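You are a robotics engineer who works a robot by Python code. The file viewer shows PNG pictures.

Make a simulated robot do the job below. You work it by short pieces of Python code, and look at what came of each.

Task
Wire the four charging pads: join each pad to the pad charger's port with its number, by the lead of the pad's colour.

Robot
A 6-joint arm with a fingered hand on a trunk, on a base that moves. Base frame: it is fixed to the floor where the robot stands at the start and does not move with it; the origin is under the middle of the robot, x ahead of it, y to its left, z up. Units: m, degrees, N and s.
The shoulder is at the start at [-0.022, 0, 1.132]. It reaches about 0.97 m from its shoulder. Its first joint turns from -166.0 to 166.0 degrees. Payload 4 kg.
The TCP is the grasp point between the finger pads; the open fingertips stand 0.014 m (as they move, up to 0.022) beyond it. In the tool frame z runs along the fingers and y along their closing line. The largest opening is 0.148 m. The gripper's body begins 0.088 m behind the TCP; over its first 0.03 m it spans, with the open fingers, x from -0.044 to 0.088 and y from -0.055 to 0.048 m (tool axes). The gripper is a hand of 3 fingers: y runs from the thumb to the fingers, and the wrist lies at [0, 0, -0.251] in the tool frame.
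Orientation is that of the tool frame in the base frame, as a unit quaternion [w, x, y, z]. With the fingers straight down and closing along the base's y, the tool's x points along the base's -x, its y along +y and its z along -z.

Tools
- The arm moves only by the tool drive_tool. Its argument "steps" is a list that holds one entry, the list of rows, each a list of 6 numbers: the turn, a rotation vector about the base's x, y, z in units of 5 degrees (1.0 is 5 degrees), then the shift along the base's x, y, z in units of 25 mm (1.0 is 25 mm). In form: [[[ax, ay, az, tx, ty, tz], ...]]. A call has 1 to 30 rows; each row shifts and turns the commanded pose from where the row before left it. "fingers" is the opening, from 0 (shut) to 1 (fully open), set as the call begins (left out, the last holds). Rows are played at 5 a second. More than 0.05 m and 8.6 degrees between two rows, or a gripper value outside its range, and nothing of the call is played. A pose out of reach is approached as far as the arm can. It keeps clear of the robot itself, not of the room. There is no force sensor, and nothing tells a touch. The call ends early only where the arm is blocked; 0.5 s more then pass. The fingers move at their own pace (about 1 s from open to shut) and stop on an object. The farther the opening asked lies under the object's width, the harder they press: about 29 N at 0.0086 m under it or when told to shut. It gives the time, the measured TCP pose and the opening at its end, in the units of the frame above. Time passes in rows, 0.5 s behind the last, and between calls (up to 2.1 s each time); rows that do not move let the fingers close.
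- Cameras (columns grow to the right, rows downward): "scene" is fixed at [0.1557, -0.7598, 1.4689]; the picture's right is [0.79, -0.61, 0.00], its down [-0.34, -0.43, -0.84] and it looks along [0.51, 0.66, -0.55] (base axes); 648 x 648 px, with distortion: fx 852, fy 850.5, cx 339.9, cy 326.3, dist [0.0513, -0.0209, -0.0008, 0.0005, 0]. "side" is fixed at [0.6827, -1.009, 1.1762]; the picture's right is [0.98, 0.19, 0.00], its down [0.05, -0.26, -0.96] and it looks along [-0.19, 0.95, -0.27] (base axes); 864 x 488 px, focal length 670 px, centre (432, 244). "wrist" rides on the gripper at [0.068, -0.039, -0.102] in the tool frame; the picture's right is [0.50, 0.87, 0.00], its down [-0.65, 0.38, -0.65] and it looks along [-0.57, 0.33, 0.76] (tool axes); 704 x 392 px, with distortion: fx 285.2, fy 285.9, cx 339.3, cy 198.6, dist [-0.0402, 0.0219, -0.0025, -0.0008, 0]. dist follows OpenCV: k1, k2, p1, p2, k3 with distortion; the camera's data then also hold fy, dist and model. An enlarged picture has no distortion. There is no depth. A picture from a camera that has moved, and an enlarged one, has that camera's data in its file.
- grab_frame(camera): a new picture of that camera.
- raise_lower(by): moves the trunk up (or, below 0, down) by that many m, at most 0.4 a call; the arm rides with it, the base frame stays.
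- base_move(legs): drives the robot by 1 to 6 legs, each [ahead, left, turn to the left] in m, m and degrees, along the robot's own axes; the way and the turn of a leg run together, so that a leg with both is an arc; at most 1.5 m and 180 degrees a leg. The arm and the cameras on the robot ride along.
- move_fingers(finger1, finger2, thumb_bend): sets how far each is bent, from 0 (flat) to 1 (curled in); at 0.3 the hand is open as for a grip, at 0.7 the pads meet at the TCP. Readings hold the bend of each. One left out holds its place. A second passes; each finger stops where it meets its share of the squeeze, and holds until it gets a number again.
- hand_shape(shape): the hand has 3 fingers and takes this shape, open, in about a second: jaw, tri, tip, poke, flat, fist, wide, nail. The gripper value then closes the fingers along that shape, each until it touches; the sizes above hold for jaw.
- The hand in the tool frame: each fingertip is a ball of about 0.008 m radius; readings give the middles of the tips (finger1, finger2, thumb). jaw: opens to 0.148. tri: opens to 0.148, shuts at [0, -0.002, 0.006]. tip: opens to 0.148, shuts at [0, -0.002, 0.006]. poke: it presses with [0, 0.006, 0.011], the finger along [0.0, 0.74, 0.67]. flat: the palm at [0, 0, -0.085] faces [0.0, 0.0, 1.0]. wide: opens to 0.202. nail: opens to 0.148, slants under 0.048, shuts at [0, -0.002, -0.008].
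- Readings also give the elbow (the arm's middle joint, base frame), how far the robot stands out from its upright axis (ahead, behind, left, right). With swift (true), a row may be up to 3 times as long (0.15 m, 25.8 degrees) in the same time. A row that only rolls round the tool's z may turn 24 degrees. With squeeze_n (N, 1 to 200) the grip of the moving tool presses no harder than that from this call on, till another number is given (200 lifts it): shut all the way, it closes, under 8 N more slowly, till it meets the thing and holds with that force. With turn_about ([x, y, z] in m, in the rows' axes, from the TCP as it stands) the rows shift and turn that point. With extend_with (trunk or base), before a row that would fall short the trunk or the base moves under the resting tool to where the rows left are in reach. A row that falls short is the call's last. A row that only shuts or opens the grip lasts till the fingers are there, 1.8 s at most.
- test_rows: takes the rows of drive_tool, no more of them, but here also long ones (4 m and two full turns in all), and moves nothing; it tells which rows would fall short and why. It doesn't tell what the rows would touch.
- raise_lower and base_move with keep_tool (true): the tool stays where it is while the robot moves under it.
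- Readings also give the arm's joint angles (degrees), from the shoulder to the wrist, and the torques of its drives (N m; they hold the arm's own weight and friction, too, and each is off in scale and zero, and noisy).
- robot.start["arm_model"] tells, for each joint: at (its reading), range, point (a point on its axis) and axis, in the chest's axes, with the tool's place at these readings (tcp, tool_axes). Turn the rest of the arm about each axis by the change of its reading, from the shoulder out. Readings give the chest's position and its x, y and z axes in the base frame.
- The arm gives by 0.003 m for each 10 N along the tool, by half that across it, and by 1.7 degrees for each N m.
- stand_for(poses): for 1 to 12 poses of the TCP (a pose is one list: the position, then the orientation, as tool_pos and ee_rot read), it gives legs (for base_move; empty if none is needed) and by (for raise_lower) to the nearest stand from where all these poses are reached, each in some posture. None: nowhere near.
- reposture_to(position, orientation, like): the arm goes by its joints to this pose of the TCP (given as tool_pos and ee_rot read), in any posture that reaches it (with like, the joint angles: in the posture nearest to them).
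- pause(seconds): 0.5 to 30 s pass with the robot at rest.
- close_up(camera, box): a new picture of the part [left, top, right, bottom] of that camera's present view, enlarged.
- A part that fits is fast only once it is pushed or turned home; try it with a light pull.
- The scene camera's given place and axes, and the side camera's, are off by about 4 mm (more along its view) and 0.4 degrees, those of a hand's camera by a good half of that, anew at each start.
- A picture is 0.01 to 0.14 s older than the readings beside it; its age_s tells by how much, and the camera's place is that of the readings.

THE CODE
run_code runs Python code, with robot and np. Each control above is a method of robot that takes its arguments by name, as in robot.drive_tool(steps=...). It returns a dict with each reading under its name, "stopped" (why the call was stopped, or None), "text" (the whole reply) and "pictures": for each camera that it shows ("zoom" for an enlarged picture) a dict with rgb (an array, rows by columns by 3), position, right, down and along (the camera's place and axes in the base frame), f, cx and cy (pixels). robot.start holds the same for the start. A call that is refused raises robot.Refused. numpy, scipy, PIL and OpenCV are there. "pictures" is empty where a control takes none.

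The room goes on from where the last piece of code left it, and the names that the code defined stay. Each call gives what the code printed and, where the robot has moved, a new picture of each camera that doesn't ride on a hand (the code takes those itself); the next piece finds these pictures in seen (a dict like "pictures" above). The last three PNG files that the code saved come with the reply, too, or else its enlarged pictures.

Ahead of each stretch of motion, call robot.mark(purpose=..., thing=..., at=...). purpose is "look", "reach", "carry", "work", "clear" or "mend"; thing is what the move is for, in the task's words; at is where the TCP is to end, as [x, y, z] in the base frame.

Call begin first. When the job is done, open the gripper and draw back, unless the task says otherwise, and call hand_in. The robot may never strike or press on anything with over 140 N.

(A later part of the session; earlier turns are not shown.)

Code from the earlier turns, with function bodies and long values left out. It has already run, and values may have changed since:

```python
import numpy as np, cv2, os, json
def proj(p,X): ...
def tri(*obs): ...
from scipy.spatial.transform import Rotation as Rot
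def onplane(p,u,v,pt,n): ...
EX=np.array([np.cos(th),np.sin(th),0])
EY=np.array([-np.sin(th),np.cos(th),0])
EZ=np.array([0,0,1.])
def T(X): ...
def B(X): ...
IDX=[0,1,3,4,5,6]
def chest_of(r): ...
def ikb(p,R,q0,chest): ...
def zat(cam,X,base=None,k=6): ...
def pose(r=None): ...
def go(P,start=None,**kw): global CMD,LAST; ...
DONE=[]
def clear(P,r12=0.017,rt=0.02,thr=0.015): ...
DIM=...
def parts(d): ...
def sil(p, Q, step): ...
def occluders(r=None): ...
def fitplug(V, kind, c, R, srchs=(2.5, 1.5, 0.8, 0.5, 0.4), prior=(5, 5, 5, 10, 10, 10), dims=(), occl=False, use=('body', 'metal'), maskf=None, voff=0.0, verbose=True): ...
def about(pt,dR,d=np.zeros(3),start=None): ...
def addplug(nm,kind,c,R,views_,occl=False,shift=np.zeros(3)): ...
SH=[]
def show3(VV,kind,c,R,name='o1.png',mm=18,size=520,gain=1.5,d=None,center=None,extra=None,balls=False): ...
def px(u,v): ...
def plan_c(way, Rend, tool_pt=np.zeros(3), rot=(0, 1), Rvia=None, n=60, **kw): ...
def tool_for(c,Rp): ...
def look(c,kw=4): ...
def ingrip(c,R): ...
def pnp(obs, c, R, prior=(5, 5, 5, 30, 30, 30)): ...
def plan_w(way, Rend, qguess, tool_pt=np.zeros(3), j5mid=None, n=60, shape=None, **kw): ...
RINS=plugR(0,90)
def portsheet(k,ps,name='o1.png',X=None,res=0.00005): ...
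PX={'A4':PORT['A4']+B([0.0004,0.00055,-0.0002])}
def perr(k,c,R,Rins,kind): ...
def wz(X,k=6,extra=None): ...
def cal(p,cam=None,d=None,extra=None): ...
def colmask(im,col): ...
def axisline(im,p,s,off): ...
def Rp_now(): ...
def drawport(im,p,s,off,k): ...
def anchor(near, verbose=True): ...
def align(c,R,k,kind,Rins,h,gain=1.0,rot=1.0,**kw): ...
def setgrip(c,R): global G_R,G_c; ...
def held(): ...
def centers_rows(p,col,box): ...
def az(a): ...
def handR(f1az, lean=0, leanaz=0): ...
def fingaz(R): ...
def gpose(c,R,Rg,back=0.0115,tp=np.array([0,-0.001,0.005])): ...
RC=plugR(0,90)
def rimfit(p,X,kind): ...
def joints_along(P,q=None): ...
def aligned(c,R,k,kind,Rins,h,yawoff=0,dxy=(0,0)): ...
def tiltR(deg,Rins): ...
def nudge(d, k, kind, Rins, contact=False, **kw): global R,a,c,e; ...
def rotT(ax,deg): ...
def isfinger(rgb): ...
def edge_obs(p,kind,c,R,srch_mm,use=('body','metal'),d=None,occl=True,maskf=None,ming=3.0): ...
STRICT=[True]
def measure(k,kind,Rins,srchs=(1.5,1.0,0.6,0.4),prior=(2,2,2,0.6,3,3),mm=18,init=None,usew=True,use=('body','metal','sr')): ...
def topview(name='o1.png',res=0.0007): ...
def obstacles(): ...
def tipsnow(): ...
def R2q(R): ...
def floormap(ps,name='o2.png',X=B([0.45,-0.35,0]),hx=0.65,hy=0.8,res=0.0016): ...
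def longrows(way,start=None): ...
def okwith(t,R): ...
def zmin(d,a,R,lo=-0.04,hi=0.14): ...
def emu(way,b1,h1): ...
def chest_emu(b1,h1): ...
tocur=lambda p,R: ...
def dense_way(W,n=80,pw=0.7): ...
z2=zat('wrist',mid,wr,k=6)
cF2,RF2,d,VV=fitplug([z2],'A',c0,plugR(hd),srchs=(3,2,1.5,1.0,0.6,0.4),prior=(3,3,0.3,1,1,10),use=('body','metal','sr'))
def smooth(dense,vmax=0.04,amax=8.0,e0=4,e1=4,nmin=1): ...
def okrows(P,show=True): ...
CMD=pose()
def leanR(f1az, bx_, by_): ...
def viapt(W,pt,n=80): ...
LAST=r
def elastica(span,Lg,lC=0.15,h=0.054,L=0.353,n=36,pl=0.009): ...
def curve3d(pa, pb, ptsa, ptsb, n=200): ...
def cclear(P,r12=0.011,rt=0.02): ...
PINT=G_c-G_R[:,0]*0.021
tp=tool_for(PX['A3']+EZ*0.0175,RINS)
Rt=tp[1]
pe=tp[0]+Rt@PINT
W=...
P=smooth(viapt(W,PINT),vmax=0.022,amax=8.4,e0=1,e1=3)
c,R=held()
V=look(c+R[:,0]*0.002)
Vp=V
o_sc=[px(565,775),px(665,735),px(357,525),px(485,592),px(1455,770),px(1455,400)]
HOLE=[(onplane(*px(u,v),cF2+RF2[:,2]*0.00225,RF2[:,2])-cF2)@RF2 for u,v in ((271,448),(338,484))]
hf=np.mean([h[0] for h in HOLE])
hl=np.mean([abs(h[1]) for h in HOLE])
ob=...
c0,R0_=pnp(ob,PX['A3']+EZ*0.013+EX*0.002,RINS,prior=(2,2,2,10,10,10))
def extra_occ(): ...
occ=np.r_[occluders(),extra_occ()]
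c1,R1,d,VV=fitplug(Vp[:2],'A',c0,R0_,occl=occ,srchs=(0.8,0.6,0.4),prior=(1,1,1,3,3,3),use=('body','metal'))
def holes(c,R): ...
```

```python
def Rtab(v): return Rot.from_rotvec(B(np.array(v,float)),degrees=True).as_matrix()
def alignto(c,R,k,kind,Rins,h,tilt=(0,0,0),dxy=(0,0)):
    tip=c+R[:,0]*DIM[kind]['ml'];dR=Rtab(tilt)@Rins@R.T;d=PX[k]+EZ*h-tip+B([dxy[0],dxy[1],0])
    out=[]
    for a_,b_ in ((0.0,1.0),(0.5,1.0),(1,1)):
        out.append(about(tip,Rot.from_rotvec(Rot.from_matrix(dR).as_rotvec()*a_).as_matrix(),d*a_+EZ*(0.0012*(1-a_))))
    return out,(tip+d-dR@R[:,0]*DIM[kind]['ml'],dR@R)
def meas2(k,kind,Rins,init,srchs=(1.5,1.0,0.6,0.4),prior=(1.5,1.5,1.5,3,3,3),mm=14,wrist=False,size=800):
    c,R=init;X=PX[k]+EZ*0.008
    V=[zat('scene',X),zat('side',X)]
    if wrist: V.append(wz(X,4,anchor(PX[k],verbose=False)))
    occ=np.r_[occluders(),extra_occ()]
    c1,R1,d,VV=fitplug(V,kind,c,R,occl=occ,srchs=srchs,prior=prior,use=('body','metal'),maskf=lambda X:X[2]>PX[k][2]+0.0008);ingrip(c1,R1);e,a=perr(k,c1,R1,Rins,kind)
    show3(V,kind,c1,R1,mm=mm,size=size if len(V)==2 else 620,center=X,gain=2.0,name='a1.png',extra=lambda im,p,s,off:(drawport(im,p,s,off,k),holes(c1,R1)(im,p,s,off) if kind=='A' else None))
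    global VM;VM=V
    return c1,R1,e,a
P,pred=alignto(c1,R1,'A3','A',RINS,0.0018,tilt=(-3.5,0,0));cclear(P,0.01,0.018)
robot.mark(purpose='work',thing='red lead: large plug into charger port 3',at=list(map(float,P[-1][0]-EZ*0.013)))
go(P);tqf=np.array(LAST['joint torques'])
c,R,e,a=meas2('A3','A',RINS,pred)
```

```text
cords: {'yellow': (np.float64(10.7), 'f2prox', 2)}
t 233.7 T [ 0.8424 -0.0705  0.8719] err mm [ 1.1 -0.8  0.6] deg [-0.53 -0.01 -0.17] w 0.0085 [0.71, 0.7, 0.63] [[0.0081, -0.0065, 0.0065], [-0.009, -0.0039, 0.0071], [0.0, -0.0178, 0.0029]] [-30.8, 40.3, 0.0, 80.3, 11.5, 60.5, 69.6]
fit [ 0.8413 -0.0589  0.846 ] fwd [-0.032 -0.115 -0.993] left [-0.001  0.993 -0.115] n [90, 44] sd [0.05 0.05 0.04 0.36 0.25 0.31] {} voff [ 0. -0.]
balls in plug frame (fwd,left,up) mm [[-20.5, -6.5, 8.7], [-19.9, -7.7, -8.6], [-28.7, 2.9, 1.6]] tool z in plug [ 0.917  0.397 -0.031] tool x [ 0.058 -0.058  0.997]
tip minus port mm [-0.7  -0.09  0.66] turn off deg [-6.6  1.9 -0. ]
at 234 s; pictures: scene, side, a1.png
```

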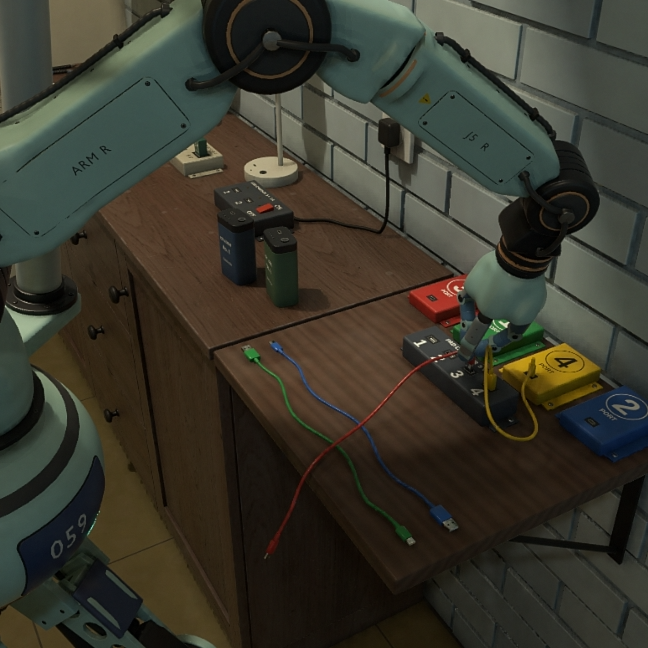

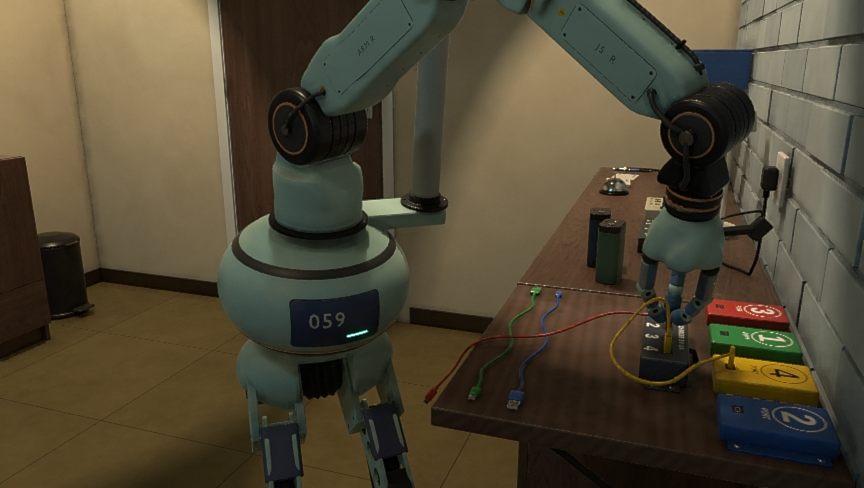

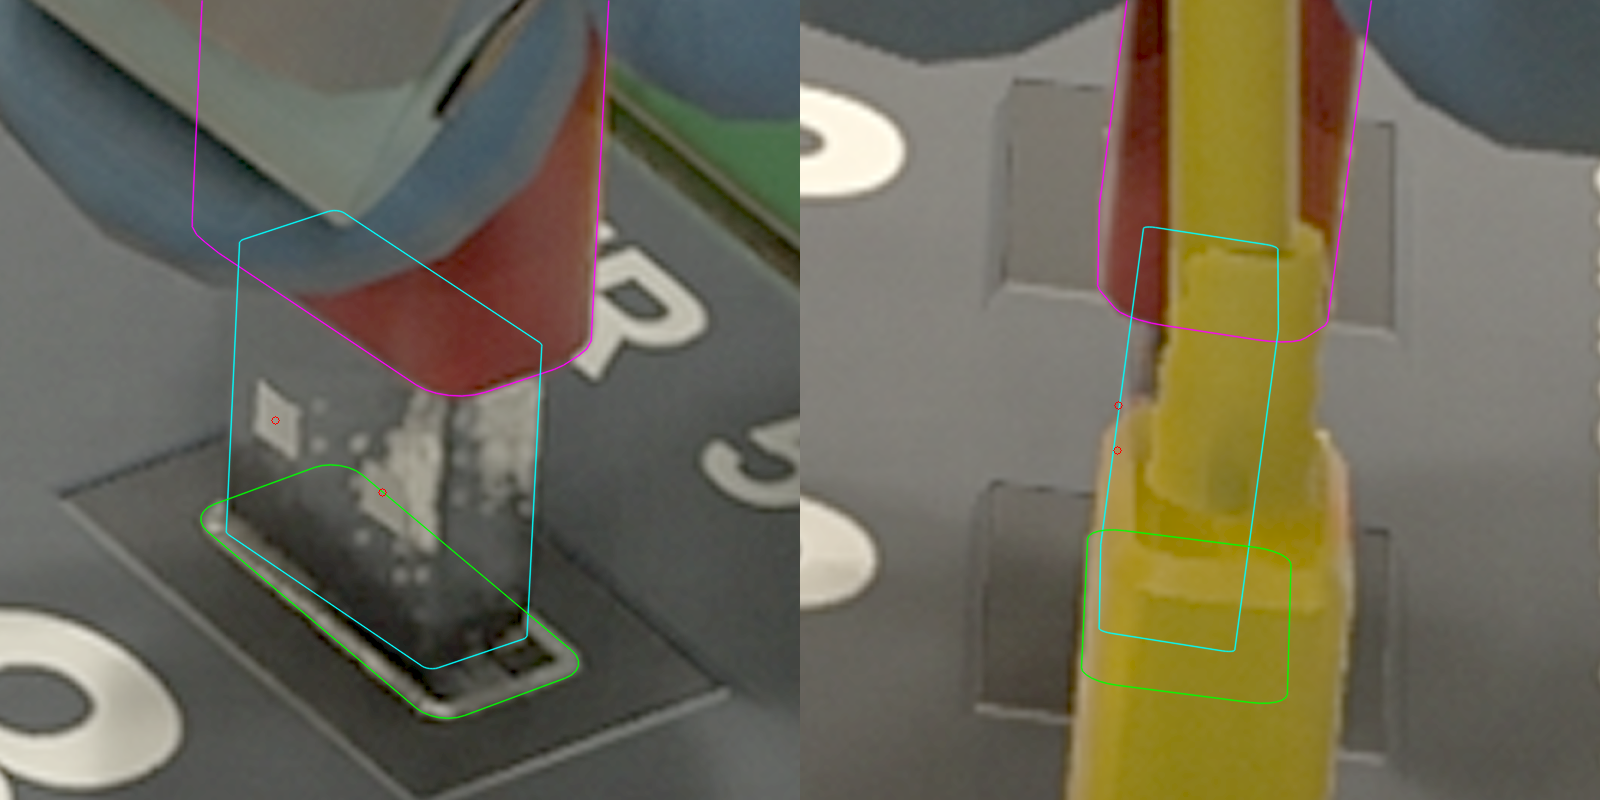

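```python
p,Rt=CMD
r=go([(p+B(np.array(d)/1000),Rt) for d in ((0.65,0,0.1),(0.65,0,-1.6),(0.65,0,-3.6))]);print(np.array(r['joint torques'])-tqf)
c,R,e,a=meas2('A3','A',RINS,(c+B([0.0006,0,-0.002]),R),srchs=(2,1.5,1.0,0.6,0.4))
```

```text
t 234.8 T [ 0.8433 -0.071   0.8696] err mm [ 1.3 -1.3  1.9] deg [-0.53 -0.03 -0.06] w 0.0085 [0.71, 0.7, 0.63] [[0.0081, -0.0065, 0.0065], [-0.009, -0.0039, 0.0071], [0.0, -0.0178, 0.0029]] [-30.8, 40.8, 0.0, 80.0, 11.5, 60.4, 69.5]
[ 0.24  1.   -0.06  0.7  -0.04 -0.42  0.02]
fit [ 0.8423 -0.0588  0.8436] fwd [-0.039 -0.103 -0.994] left [ 0.038  0.994 -0.105] n [61, 50] sd [0.07 0.05 0.03 0.18 0.34 0.49] {} voff [ 0. -0.]
balls in plug frame (fwd,left,up) mm [[-20.7, -6.5, 8.7], [-20.0, -8.3, -8.5], [-28.8, 2.7, 1.2]] tool z in plug [ 0.922  0.385 -0.04 ] tool x [ 0.051 -0.018  0.999]
tip minus port mm [ 0.16  0.09 -1.83] turn off deg [-6.   2.1 -2.3]
at 235 s; pictures: scene, side, a1.png
```

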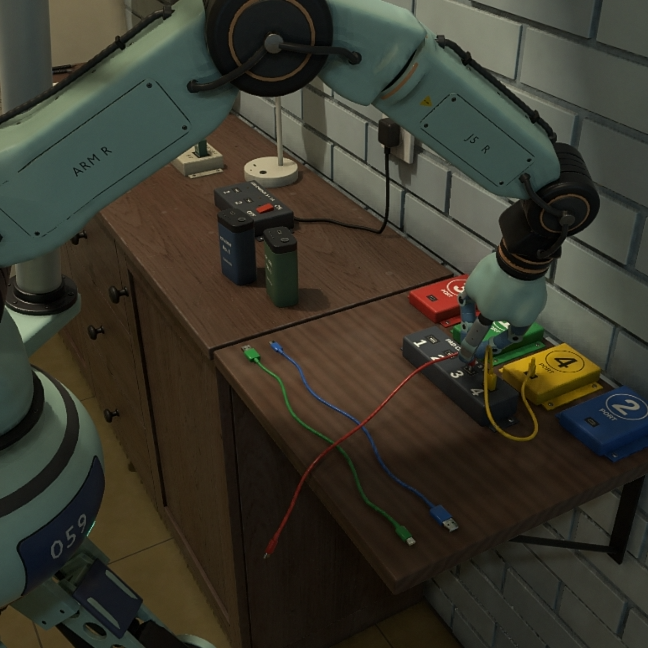

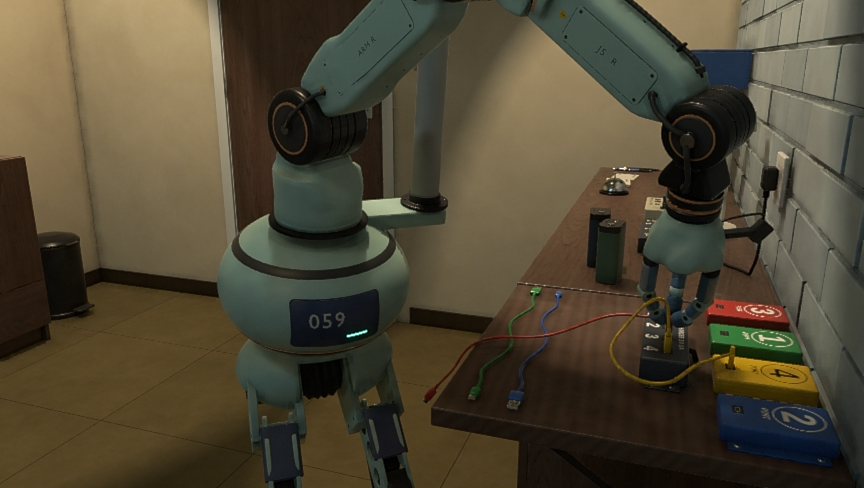

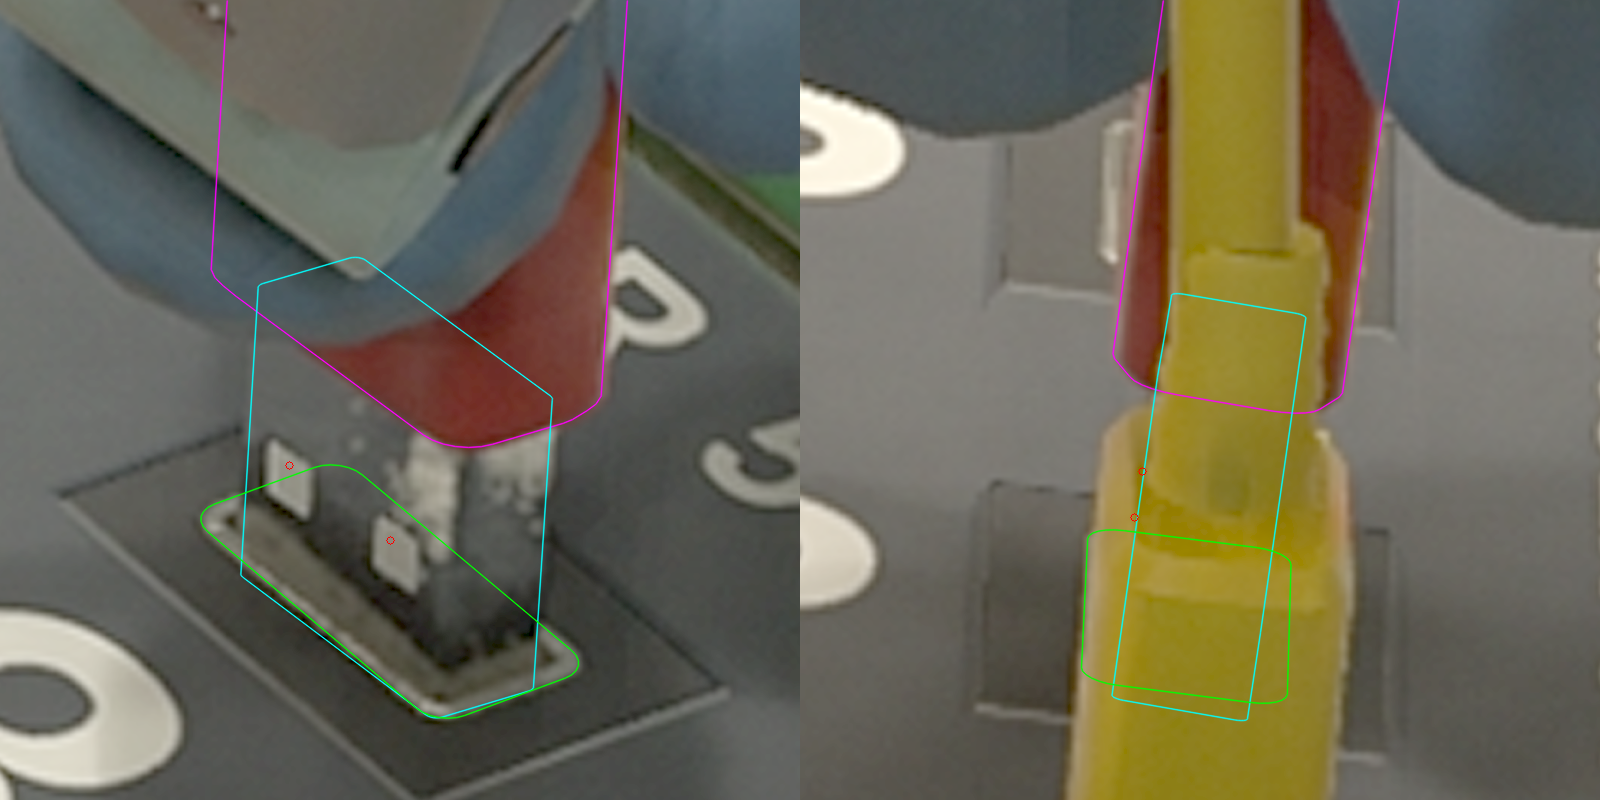

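```python
p,Rt=CMD
r=go([(p+B(np.array(d)/1000),Rt) for d in ((-0.3,-1.0,-1.2),(-0.6,-1.9,-3.0),(-0.8,-2.4,-5.2),(-0.8,-2.5,-7.5))]);print(np.array(r['joint torques'])-tqf)
c,R,e,a=meas2('A3','A',RINS,(PX['A3']+EZ*0.005,Rtab((-2,1,0))@RINS),srchs=(3,2,1.5,1.0,0.6,0.4),prior=(1,1,2,3,3,3))
```

```text
t 236.0 T [ 0.8419 -0.072   0.8646] err mm [0.6 0.2 4.4] deg [-0.05 -0.23 -0.12] w 0.0086 [0.71, 0.7, 0.63] [[0.007, -0.0066, 0.0073], [-0.009, -0.0039, 0.0071], [0.0, -0.0178, 0.0029]] [-30.5, 41.2, 0.0, 80.1, 11.9, 60.0, 68.9]
[ 1.33  4.32 -0.36  2.08 -0.78 -0.59  0.03]
fit [ 0.842  -0.0595  0.839 ] fwd [-0.002 -0.031 -1.   ] left [ 0.018  0.999 -0.031] n [44, 21] sd [0.1  0.08 0.05 0.34 0.52 0.66] {} voff [0. 0.]
balls in plug frame (fwd,left,up) mm [[-19.9, -5.1, 7.0], [-20.4, -7.0, -9.1], [-28.2, 4.4, 1.0]] tool z in plug [ 0.944  0.325 -0.061] tool x [ 0.08  -0.044  0.996]
tip minus port mm [ 0.34  0.27 -6.45] turn off deg [-1.8  0.1 -1.1]
at 236 s; pictures: scene, side, a1.png
```

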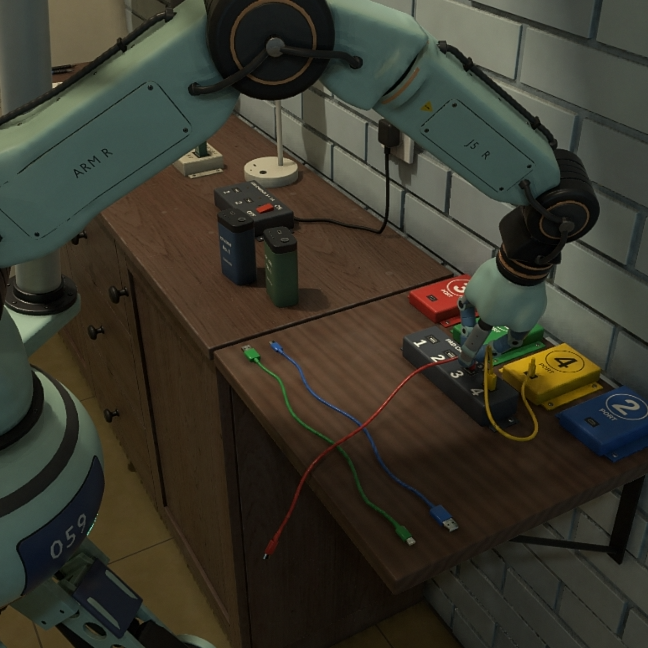

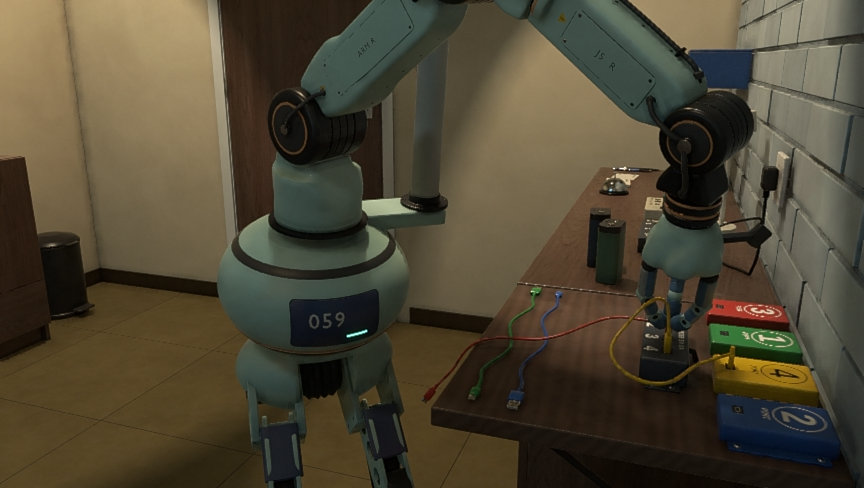

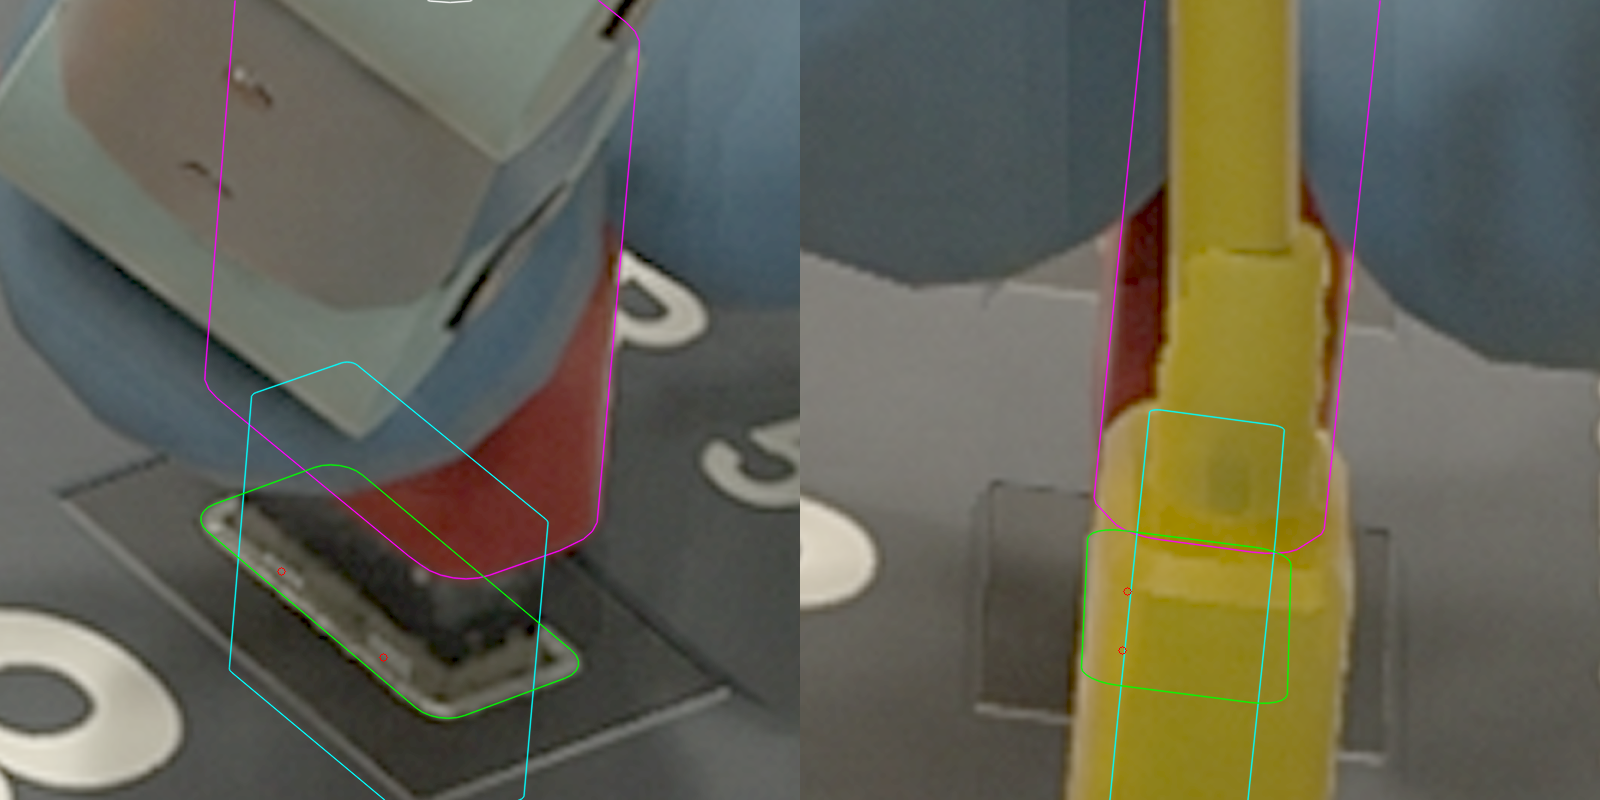

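```python
p,Rt=CMD
r=go([(p+B(np.array(d)/1000),Rt) for d in ((0,-0.2,-2),(0,-0.4,-4.3),(0,-0.5,-6.6),(0,-0.5,-8.5))]);print(np.array(r['joint torques'])-tqf)
c,R,e,a=meas2('A3','A',RINS,(PX['A3']+EZ*0.0003,RINS),srchs=(1.5,1.0,0.6,0.4),prior=(0.3,0.3,2,1,1,1))
```

```text
t 237.0 T [ 0.8414 -0.0725  0.8589] err mm [0.2 0.2 7.2] deg [-0.05 -0.12 -0.1 ] w 0.009 [0.71, 0.7, 0.62] [[0.007, -0.0066, 0.0073], [-0.0087, -0.0053, 0.0064], [0.0, -0.0178, 0.0029]] [-30.2, 41.8, 0.0, 80.0, 12.1, 59.5, 68.5]
[ 1.53  8.05 -0.14  3.26 -1.17 -1.17  0.09]
fit [ 0.8423 -0.0598  0.8342] fwd [ 0.007  0.009 -1.   ] left [0.031 0.999 0.009] n [33, 7] sd [0.14 0.1  0.09 0.69 0.51 0.62] {} voff [0. 0.]
balls in plug frame (fwd,left,up) mm [[-19.1, -4.3, 6.5], [-20.9, -5.3, -9.1], [-27.0, 5.4, 0.5]] tool z in plug [ 0.955  0.286 -0.075] tool x [ 0.089 -0.035  0.995]
tip minus port mm [  0.69   0.39 -11.25] turn off deg [ 0.5 -0.4 -1.8]
at 237 s; pictures: scene, side, a1.png
```

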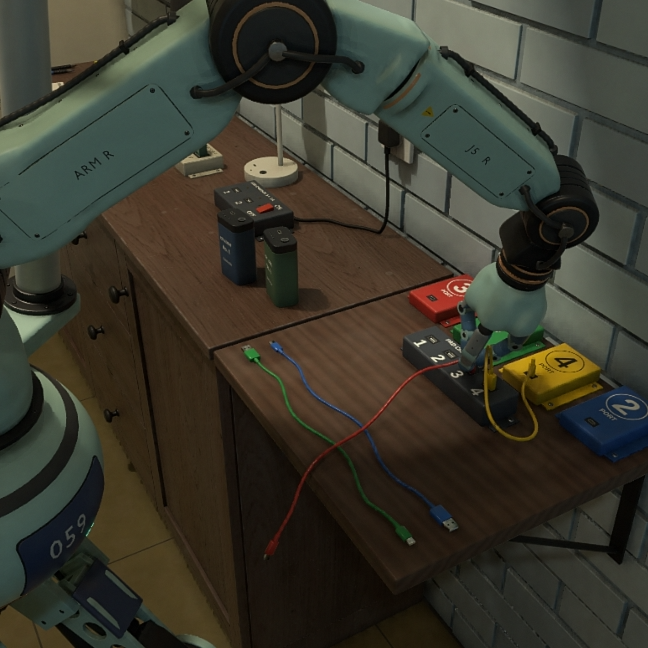

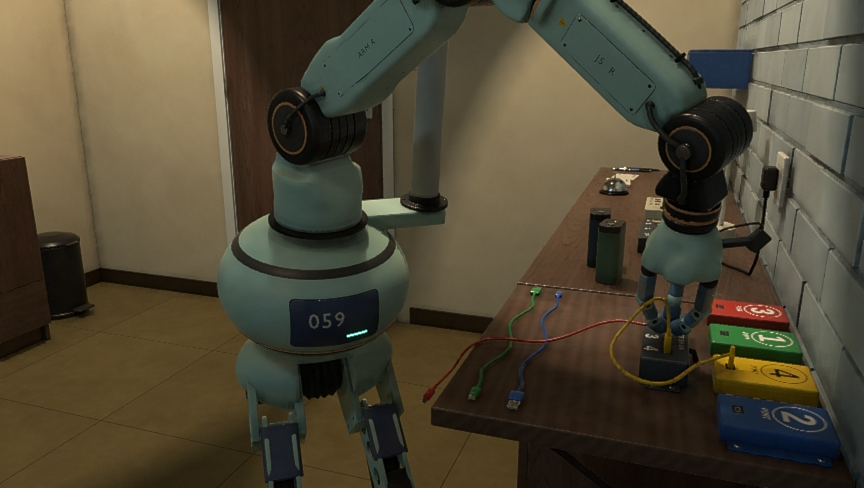

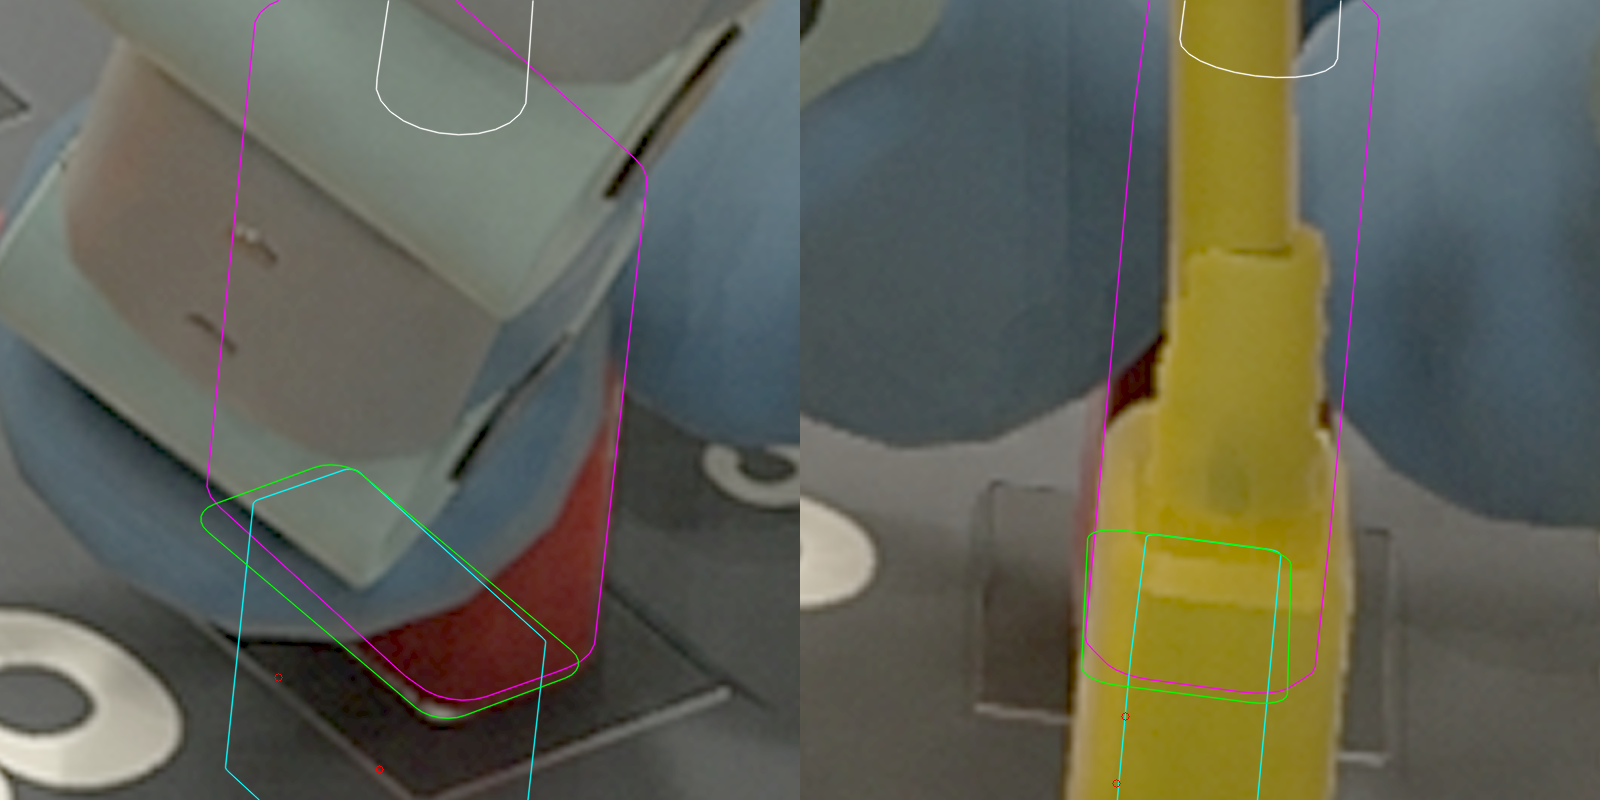

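```python
sc=cal(seen['scene'],'scene');si=cal(seen['side'],'side')
Xc,e=tri((sc,269,551),(si,428.5,396))[:2];print(T(Xc),e)
V=[zat('scene',Xc,sc),zat('side',Xc,si)]
show3(V,None,Xc,RC,mm=26,size=800,gain=2.0,center=Xc,name='a1.png')
```

```text
[ 0.5324 -0.1046  0.7183] [0.0010487928197167736, 0.0010487928197168426]
at 237 s; pictures: a1.png
```

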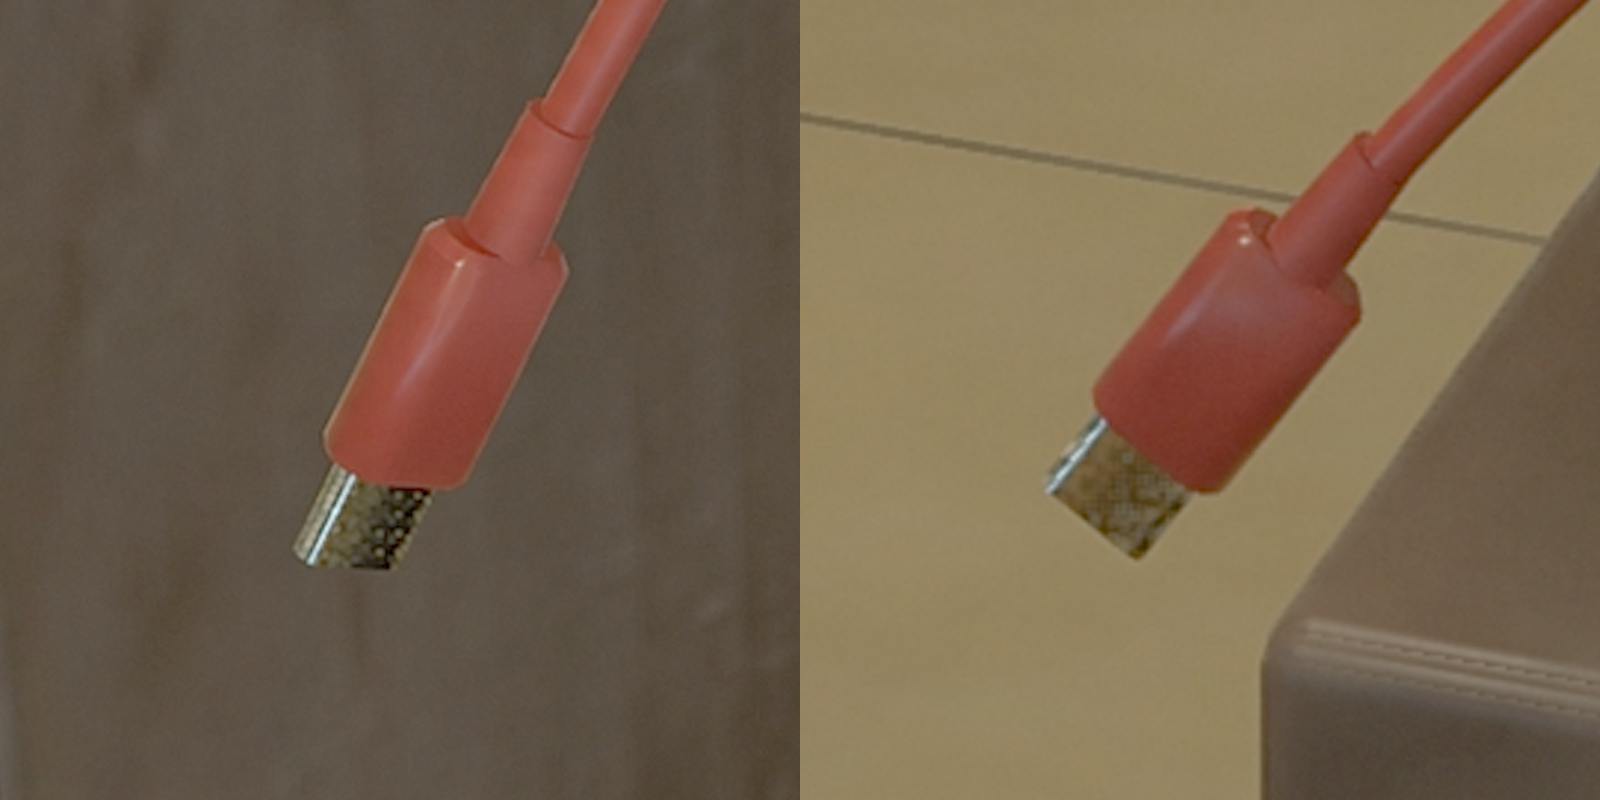

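```python
def initplug(V,front,rear,kind,left):
    F=tri(*[px(*u) for u in front])[0];Rr_=tri(*[px(*u) for u in rear])[0];f=(F-Rr_)/np.linalg.norm(F-Rr_);l=left-f*(left@f);l/=np.linalg.norm(l)
    return F,np.stack([f,l,np.cross(f,l)],1)
c0,R0_=initplug(V,[(393,468),(1152,448)],[(498,240),(1298,265)],'C',-EX)
STRICT[0]=False
cC,RCp,d,VV=fitplug(V,'C',c0,R0_,srchs=(2,1.5,1.0,0.6,0.4),prior=(3,3,3,15,8,8),use=('body','metal','sr'),voff=1.0);STRICT[0]=True
show3(VV,'C',cC,RCp,mm=26,size=700,gain=2.0,center=Xc,name='a1.png')
f=T(RCp[:,0]);print('pitch',np.degrees(np.arcsin(-f[2])),'az',np.degrees(np.arctan2(f[1],f[0])),'grip',T(cC-RCp[:,0]*0.012))
def triR(Rp,third,mis=0,sgn=1):
    # hand along the plug, finger 'third' on the plug's (sgn*left) side, tipped by mis about the flat faces' normal
    z=Rp[:,0];l=sgn*Rp[:,1];n=np.cross(z,l);Q=Rot.from_rotvec(n*np.radians(-mis)).as_matrix();z=Q@z;l=Q@l
    ang={'f1':30,'f2':150,'th':-90}[third];x=Rot.from_rotvec(-z*np.radians(ang)).as_matrix()@l
    return np.stack([x,np.cross(z,x),z],1)
q0=np.array(LAST['joint angles'],float)
for third in ('f1','f2','th'):
  for mis in (15,25,32):
    Rg=triR(RCp,third,mis);g=cC-RCp[:,0]*0.012-Rg@np.array([0,-0.0005,0.0055])
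    q,e=ikb(g,Rg,[-10,40,0,110,0,50,0],chest_of(LAST));print(third,mis,fingaz(Rg),T(Rg[:,2]).round(2),q[IDX].round(),end=' ');clear([(g,Rg)],0.02,0.02,thr=0.03)
```

```text
fit [ 0.5302 -0.1075  0.7164] fwd [-0.559 -0.126 -0.82 ] left [-0.81  -0.127  0.572] n [167, 169] sd [0.4  0.61 0.78 0.34 0.13 0.07] {} voff [-0.12 -0.28]
pitch 55.04916413779098 az -167.28949862308698 grip [ 0.5369 -0.106   0.7262]
f1 15 [-170, 72, -51] [-0.33 -0.09 -0.94] [ -26.   38.  130.  -41.   25. -113.] clear: {'table/f2prox': (3.9, 0), 'table/f2mid': (22.9, 0), 'table/thprox': (-7.1, 0), 'table/thmid': (10.5, 0), 'table/palm': (-8.8, 0)}
f1 25 [-170, 70, -50] [-0.16 -0.06 -0.98] [-22.  35. 137. -59.  13. -98.] clear: {'table/f2prox': (18.0, 0), 'table/f2mid': (24.7, 0), 'table/thprox': (5.6, 0), 'table/thmid': (9.7, 0), 'table/palm': (5.7, 0)}
f1 32 [-170, 70, -50] [-0.04 -0.04 -1.  ] [ -18.   34.  141. -112.    7.  -49.] clear: {'table/f2prox': (26.8, 0), 'table/f2mid': (28.0, 0), 'table/thprox': (12.1, 0), 'table/thmid': (12.2, 0), 'table/palm': (14.4, 0)}
f2 15 [-51, -170, 72] [-0.33 -0.09 -0.94] [-26.  38. 130. -41.  25. 127.] clear: {'table/f1prox': (-7.2, 0), 'table/f1mid': (10.5, 0), 'table/thprox': (3.8, 0), 'table/thmid': (22.7, 0), 'table/palm': (-10.0, 0), 'table/cam': (-14.8, 0)}
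f2 25 [-50, -170, 70] [-0.16 -0.06 -0.98] [-22.  35. 137. -59.  13. 142.] clear: {'table/f1prox': (5.5, 0), 'table/f1mid': (9.6, 0), 'table/thprox': (17.9, 0), 'table/thmid': (24.6, 0), 'table/palm': (4.5, 0), 'table/cam': (4.2, 0)}
f2 32 [-50, -170, 70] [-0.04 -0.04 -1.  ] [-18.  34. 141.  68.  -7.  11.] clear: {'table/f1prox': (12.0, 0), 'table/f1mid': (12.0, 0), 'table/thprox': (26.6, 0), 'table/thmid': (27.8, 0), 'table/palm': (13.2, 0), 'table/cam': (15.8, 0)}
th 15 [72, -51, -170] [-0.33 -0.09 -0.94] [-26.  38. 130. -41.  26.   7.] clear: {'table/f1prox': (3.1, 0), 'table/f1mid': (22.4, 0), 'table/f2prox': (-7.8, 0), 'table/f2mid': (10.4, 0), 'table/palm': (-6.2, 0)}
th 25 [70, -50, -170] [-0.16 -0.06 -0.98] [-22.  35. 136. -59.  13.  22.] clear: {'table/f1prox': (17.2, 0), 'table/f1mid': (24.0, 0), 'table/f2prox': (4.8, 0), 'table/f2mid': (9.1, 0), 'table/palm': (6.1, 0)}
th 32 [70, -50, -170] [-0.04 -0.04 -1.  ] [ -18.   34.  141. -111.    7.   70.] clear: {'table/f1prox': (25.9, 0), 'table/f1mid': (27.2, 0), 'table/f2prox': (11.3, 0), 'table/f2mid': (11.4, 0), 'table/palm': (14.9, 0)}
at 237 s; pictures: a1.png
```

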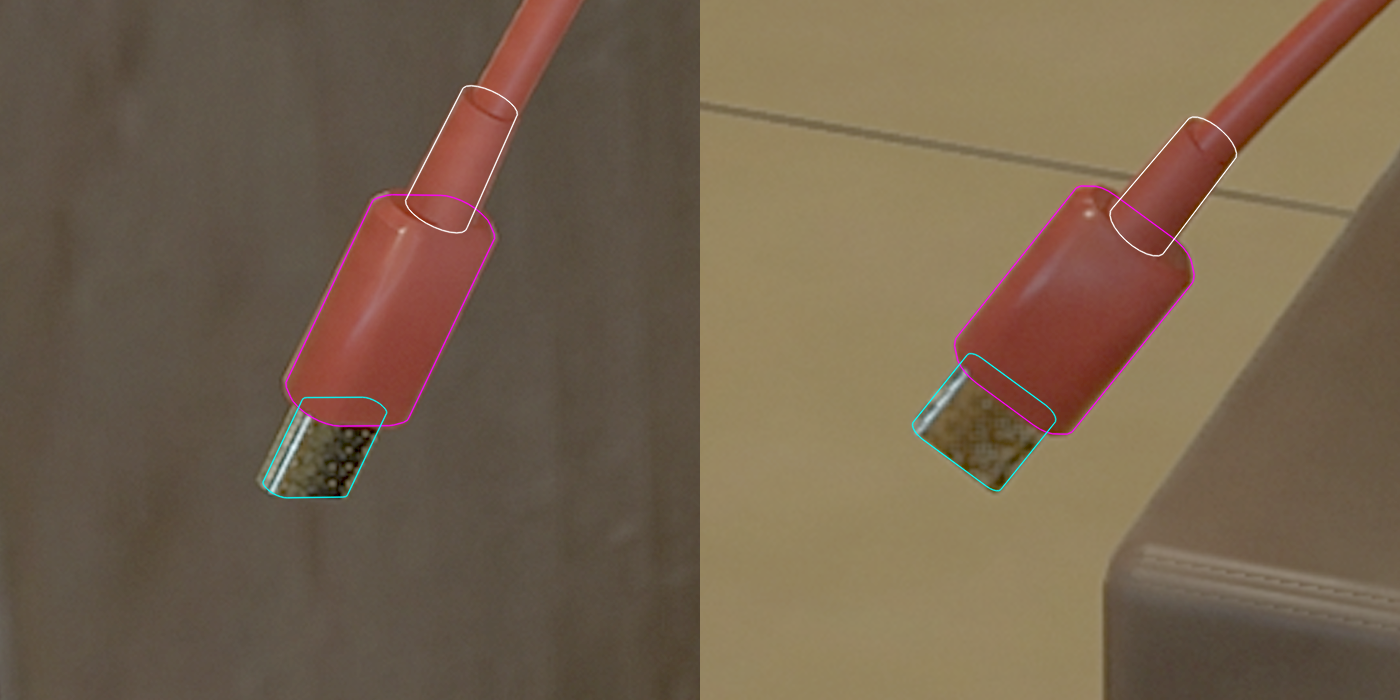

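```python
p,Rt=CMD
robot.mark(purpose='clear',thing='red lead: let go of the large plug',at=list(map(float,p+EZ*0.05)))
go([(p+EZ*0.003,Rt),(p+EZ*0.0062,Rt)])
DONE.append('A3')
Rg=triR(RCp,'f1',27);g=cC-RCp[:,0]*0.012-Rg@np.array([0,-0.0005,0.0055]);pre=g-Rg[:,2]*0.042
p,Rt=CMD
W=[CMD,(p+B([0,0.002,0.028]),handR(-30,15,-90)),(B([0.80,-0.045,0.945]),handR(15,6,-90)),(B([0.68,-0.07,0.94]),handR(90,2,0)),(B([0.575,-0.10,0.875]),handR(160,6,10)),(pre+EZ*0.035,Rg),(pre,Rg)]
P=smooth(dense_way(W,140),vmax=0.03,amax=8.55,e0=1,e1=2);print(len(P))
J=joints_along(P);print(J.round()[::3],J[-1].round());clear(P[3:],0.021,0.021,thr=0.02);cclear(P,0.021,0.021)
print(robot.test_rows(steps=[longrows(P[1::2]+[P[-1],(g,Rg)])])['text'][:300])
```

```text
t 237.6 T [ 0.8413 -0.0726  0.8594] err mm [0.1 0.1 1.5] deg [-0.17 -0.01 -0.08] w 0.0089 [0.71, 0.7, 0.63] [[0.007, -0.0066, 0.0073], [-0.0087, -0.0043, 0.007], [0.0, -0.0178, 0.0029]] [-30.3, 41.7, 0.0, 80.0, 11.9, 59.6, 68.7]
30
[[ -31.   39.   83.   12.   58.   67.    0.]
 [ -34.   29.   91.    6.   53.   51.    0.]
 [ -37.   24.   97.    0.   53.   32.    0.]
 [ -38.   19.  104.   -4.   51.   10.    0.]
 [ -37.   14.  112.   -7.   48.  -14.    0.]
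 [ -34.   10.  120.   -8.   44.  -42.    0.]
 [ -30.    9.  127.   -9.   40.  -70.    0.]
 [ -26.    9.  132.  -11.   35.  -97.    0.]
 [ -24.   12.  137.  -16.   29. -119.    0.]
 [ -23.   21.  140.  -33.   18. -125.    0.]] [ -22.   27.  139.  -43.   14. -114.    0.]
clear: {'table/thprox': (4.7, 26), 'table/thmid': (4.7, 26), 'table/f2prox': (18.1, 26), 'table/f2mid': (18.1, 26)}
cords: {'yellow': (np.float64(11.4), 'f2mid', 0)}
every row is in reach
fingertips at the last pose, as now bent (base frame): [[0.514, -0.192, 0.726], [0.526, -0.181, 0.724], [0.526, -0.197, 0.728]]
at 238 s; pictures: scene, side
```

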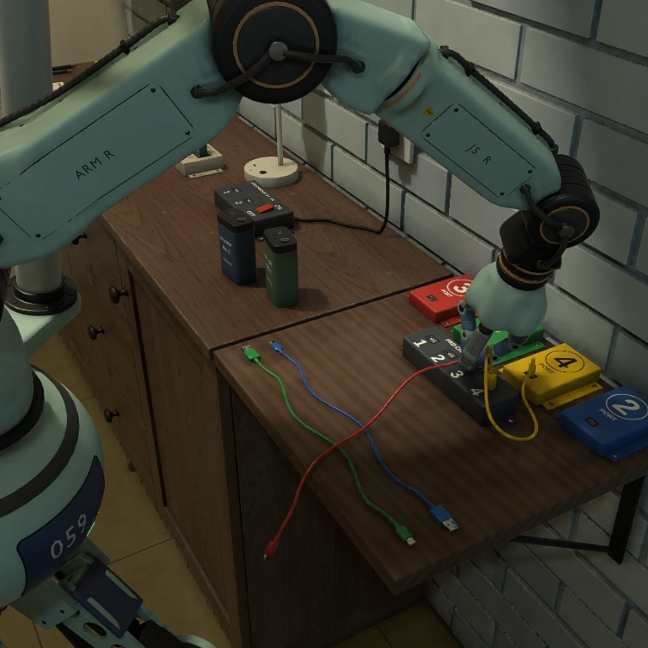

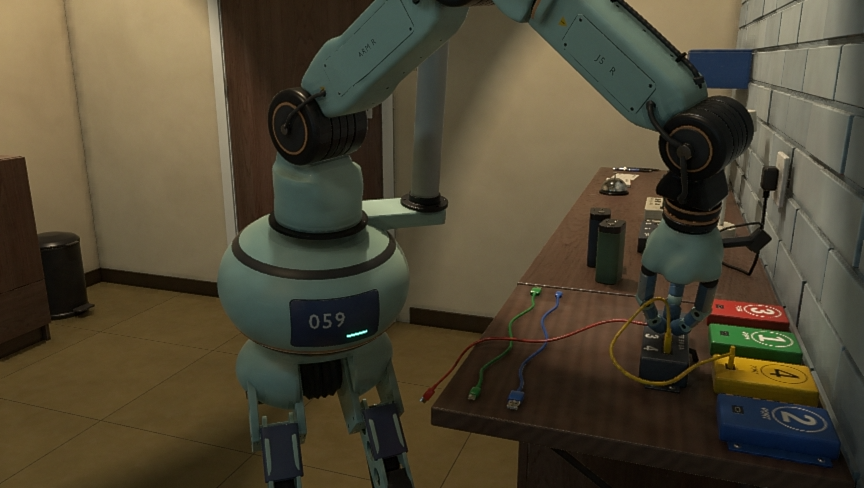

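```python
pre=g-Rg[:,2]*0.042-EX*0.005
W=[CMD,(p+B([0,0.002,0.028]),handR(-30,15,-90)),(B([0.80,-0.045,0.945]),handR(15,6,-90)),(B([0.68,-0.07,0.94]),handR(90,2,0)),(B([0.565,-0.10,0.875]),handR(160,6,10)),(pre+EZ*0.035-EX*0.001,Rg),(pre,Rg)]
P=smooth(dense_way(W,140),vmax=0.03,amax=8.55,e0=1,e1=2);okrows(P);clear(P[3:],0.021,0.021,thr=0.02)
go([CMD]*2,fingers=0.18)
robot.mark(purpose='reach',thing='red lead: small plug',at=list(map(float,g)))
go(P)
V=[wz(cC-RCp[:,0]*0.008,4),zat('scene',cC),zat('side',cC)]
show3(V,'C',cC,RCp,mm=28,size=620,gain=2.0,name='a1.png',balls=True)
VA=[zat('scene',PX['A3']+EY*-0.01+EZ*0.01)];show3(VA,'A',PX['A3'],RINS,mm=34,size=800,gain=2.0,name='a2.png',center=PX['A3']-EY*0.018+EZ*0.008)
```

```text
30 joints min [ -38.    8.   83.  -45.   14. -128.    0.] max [-22.  39. 141.  12.  58.  67.   0.] step 10.0 every row is in reach
clear: {'table/thprox': (8.9, 26), 'table/thmid': (8.9, 26)}
t 239.1 T [ 0.8424 -0.0745  0.8614] err mm [ 1.2 -1.8  3.5] deg [-0.29 -0.15  0.03] w 0.0259 [0.63, 0.63, 0.63] [[0.0193, 0.0094, 0.0057], [-0.0187, 0.0113, 0.0056], [-0.0005, -0.021, 0.0063]] [-30.3, 41.5, 0.0, 80.0, 11.8, 59.7, 68.7]
t 245.6 T [ 0.5376 -0.1035  0.7743] err mm [-0.2 -0.5  1. ] deg [0.49 0.13 0.07] w 0.0268 [0.63, 0.63, 0.63] [[0.0181, 0.0095, 0.0063], [-0.0187, 0.0113, 0.0056], [-0.0005, -0.021, 0.0063]] [-21.9, 26.3, 0.0, 139.9, -42.4, 14.1, -115.5]
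at 246 s; pictures: scene, side, a1.png, a2.png
```

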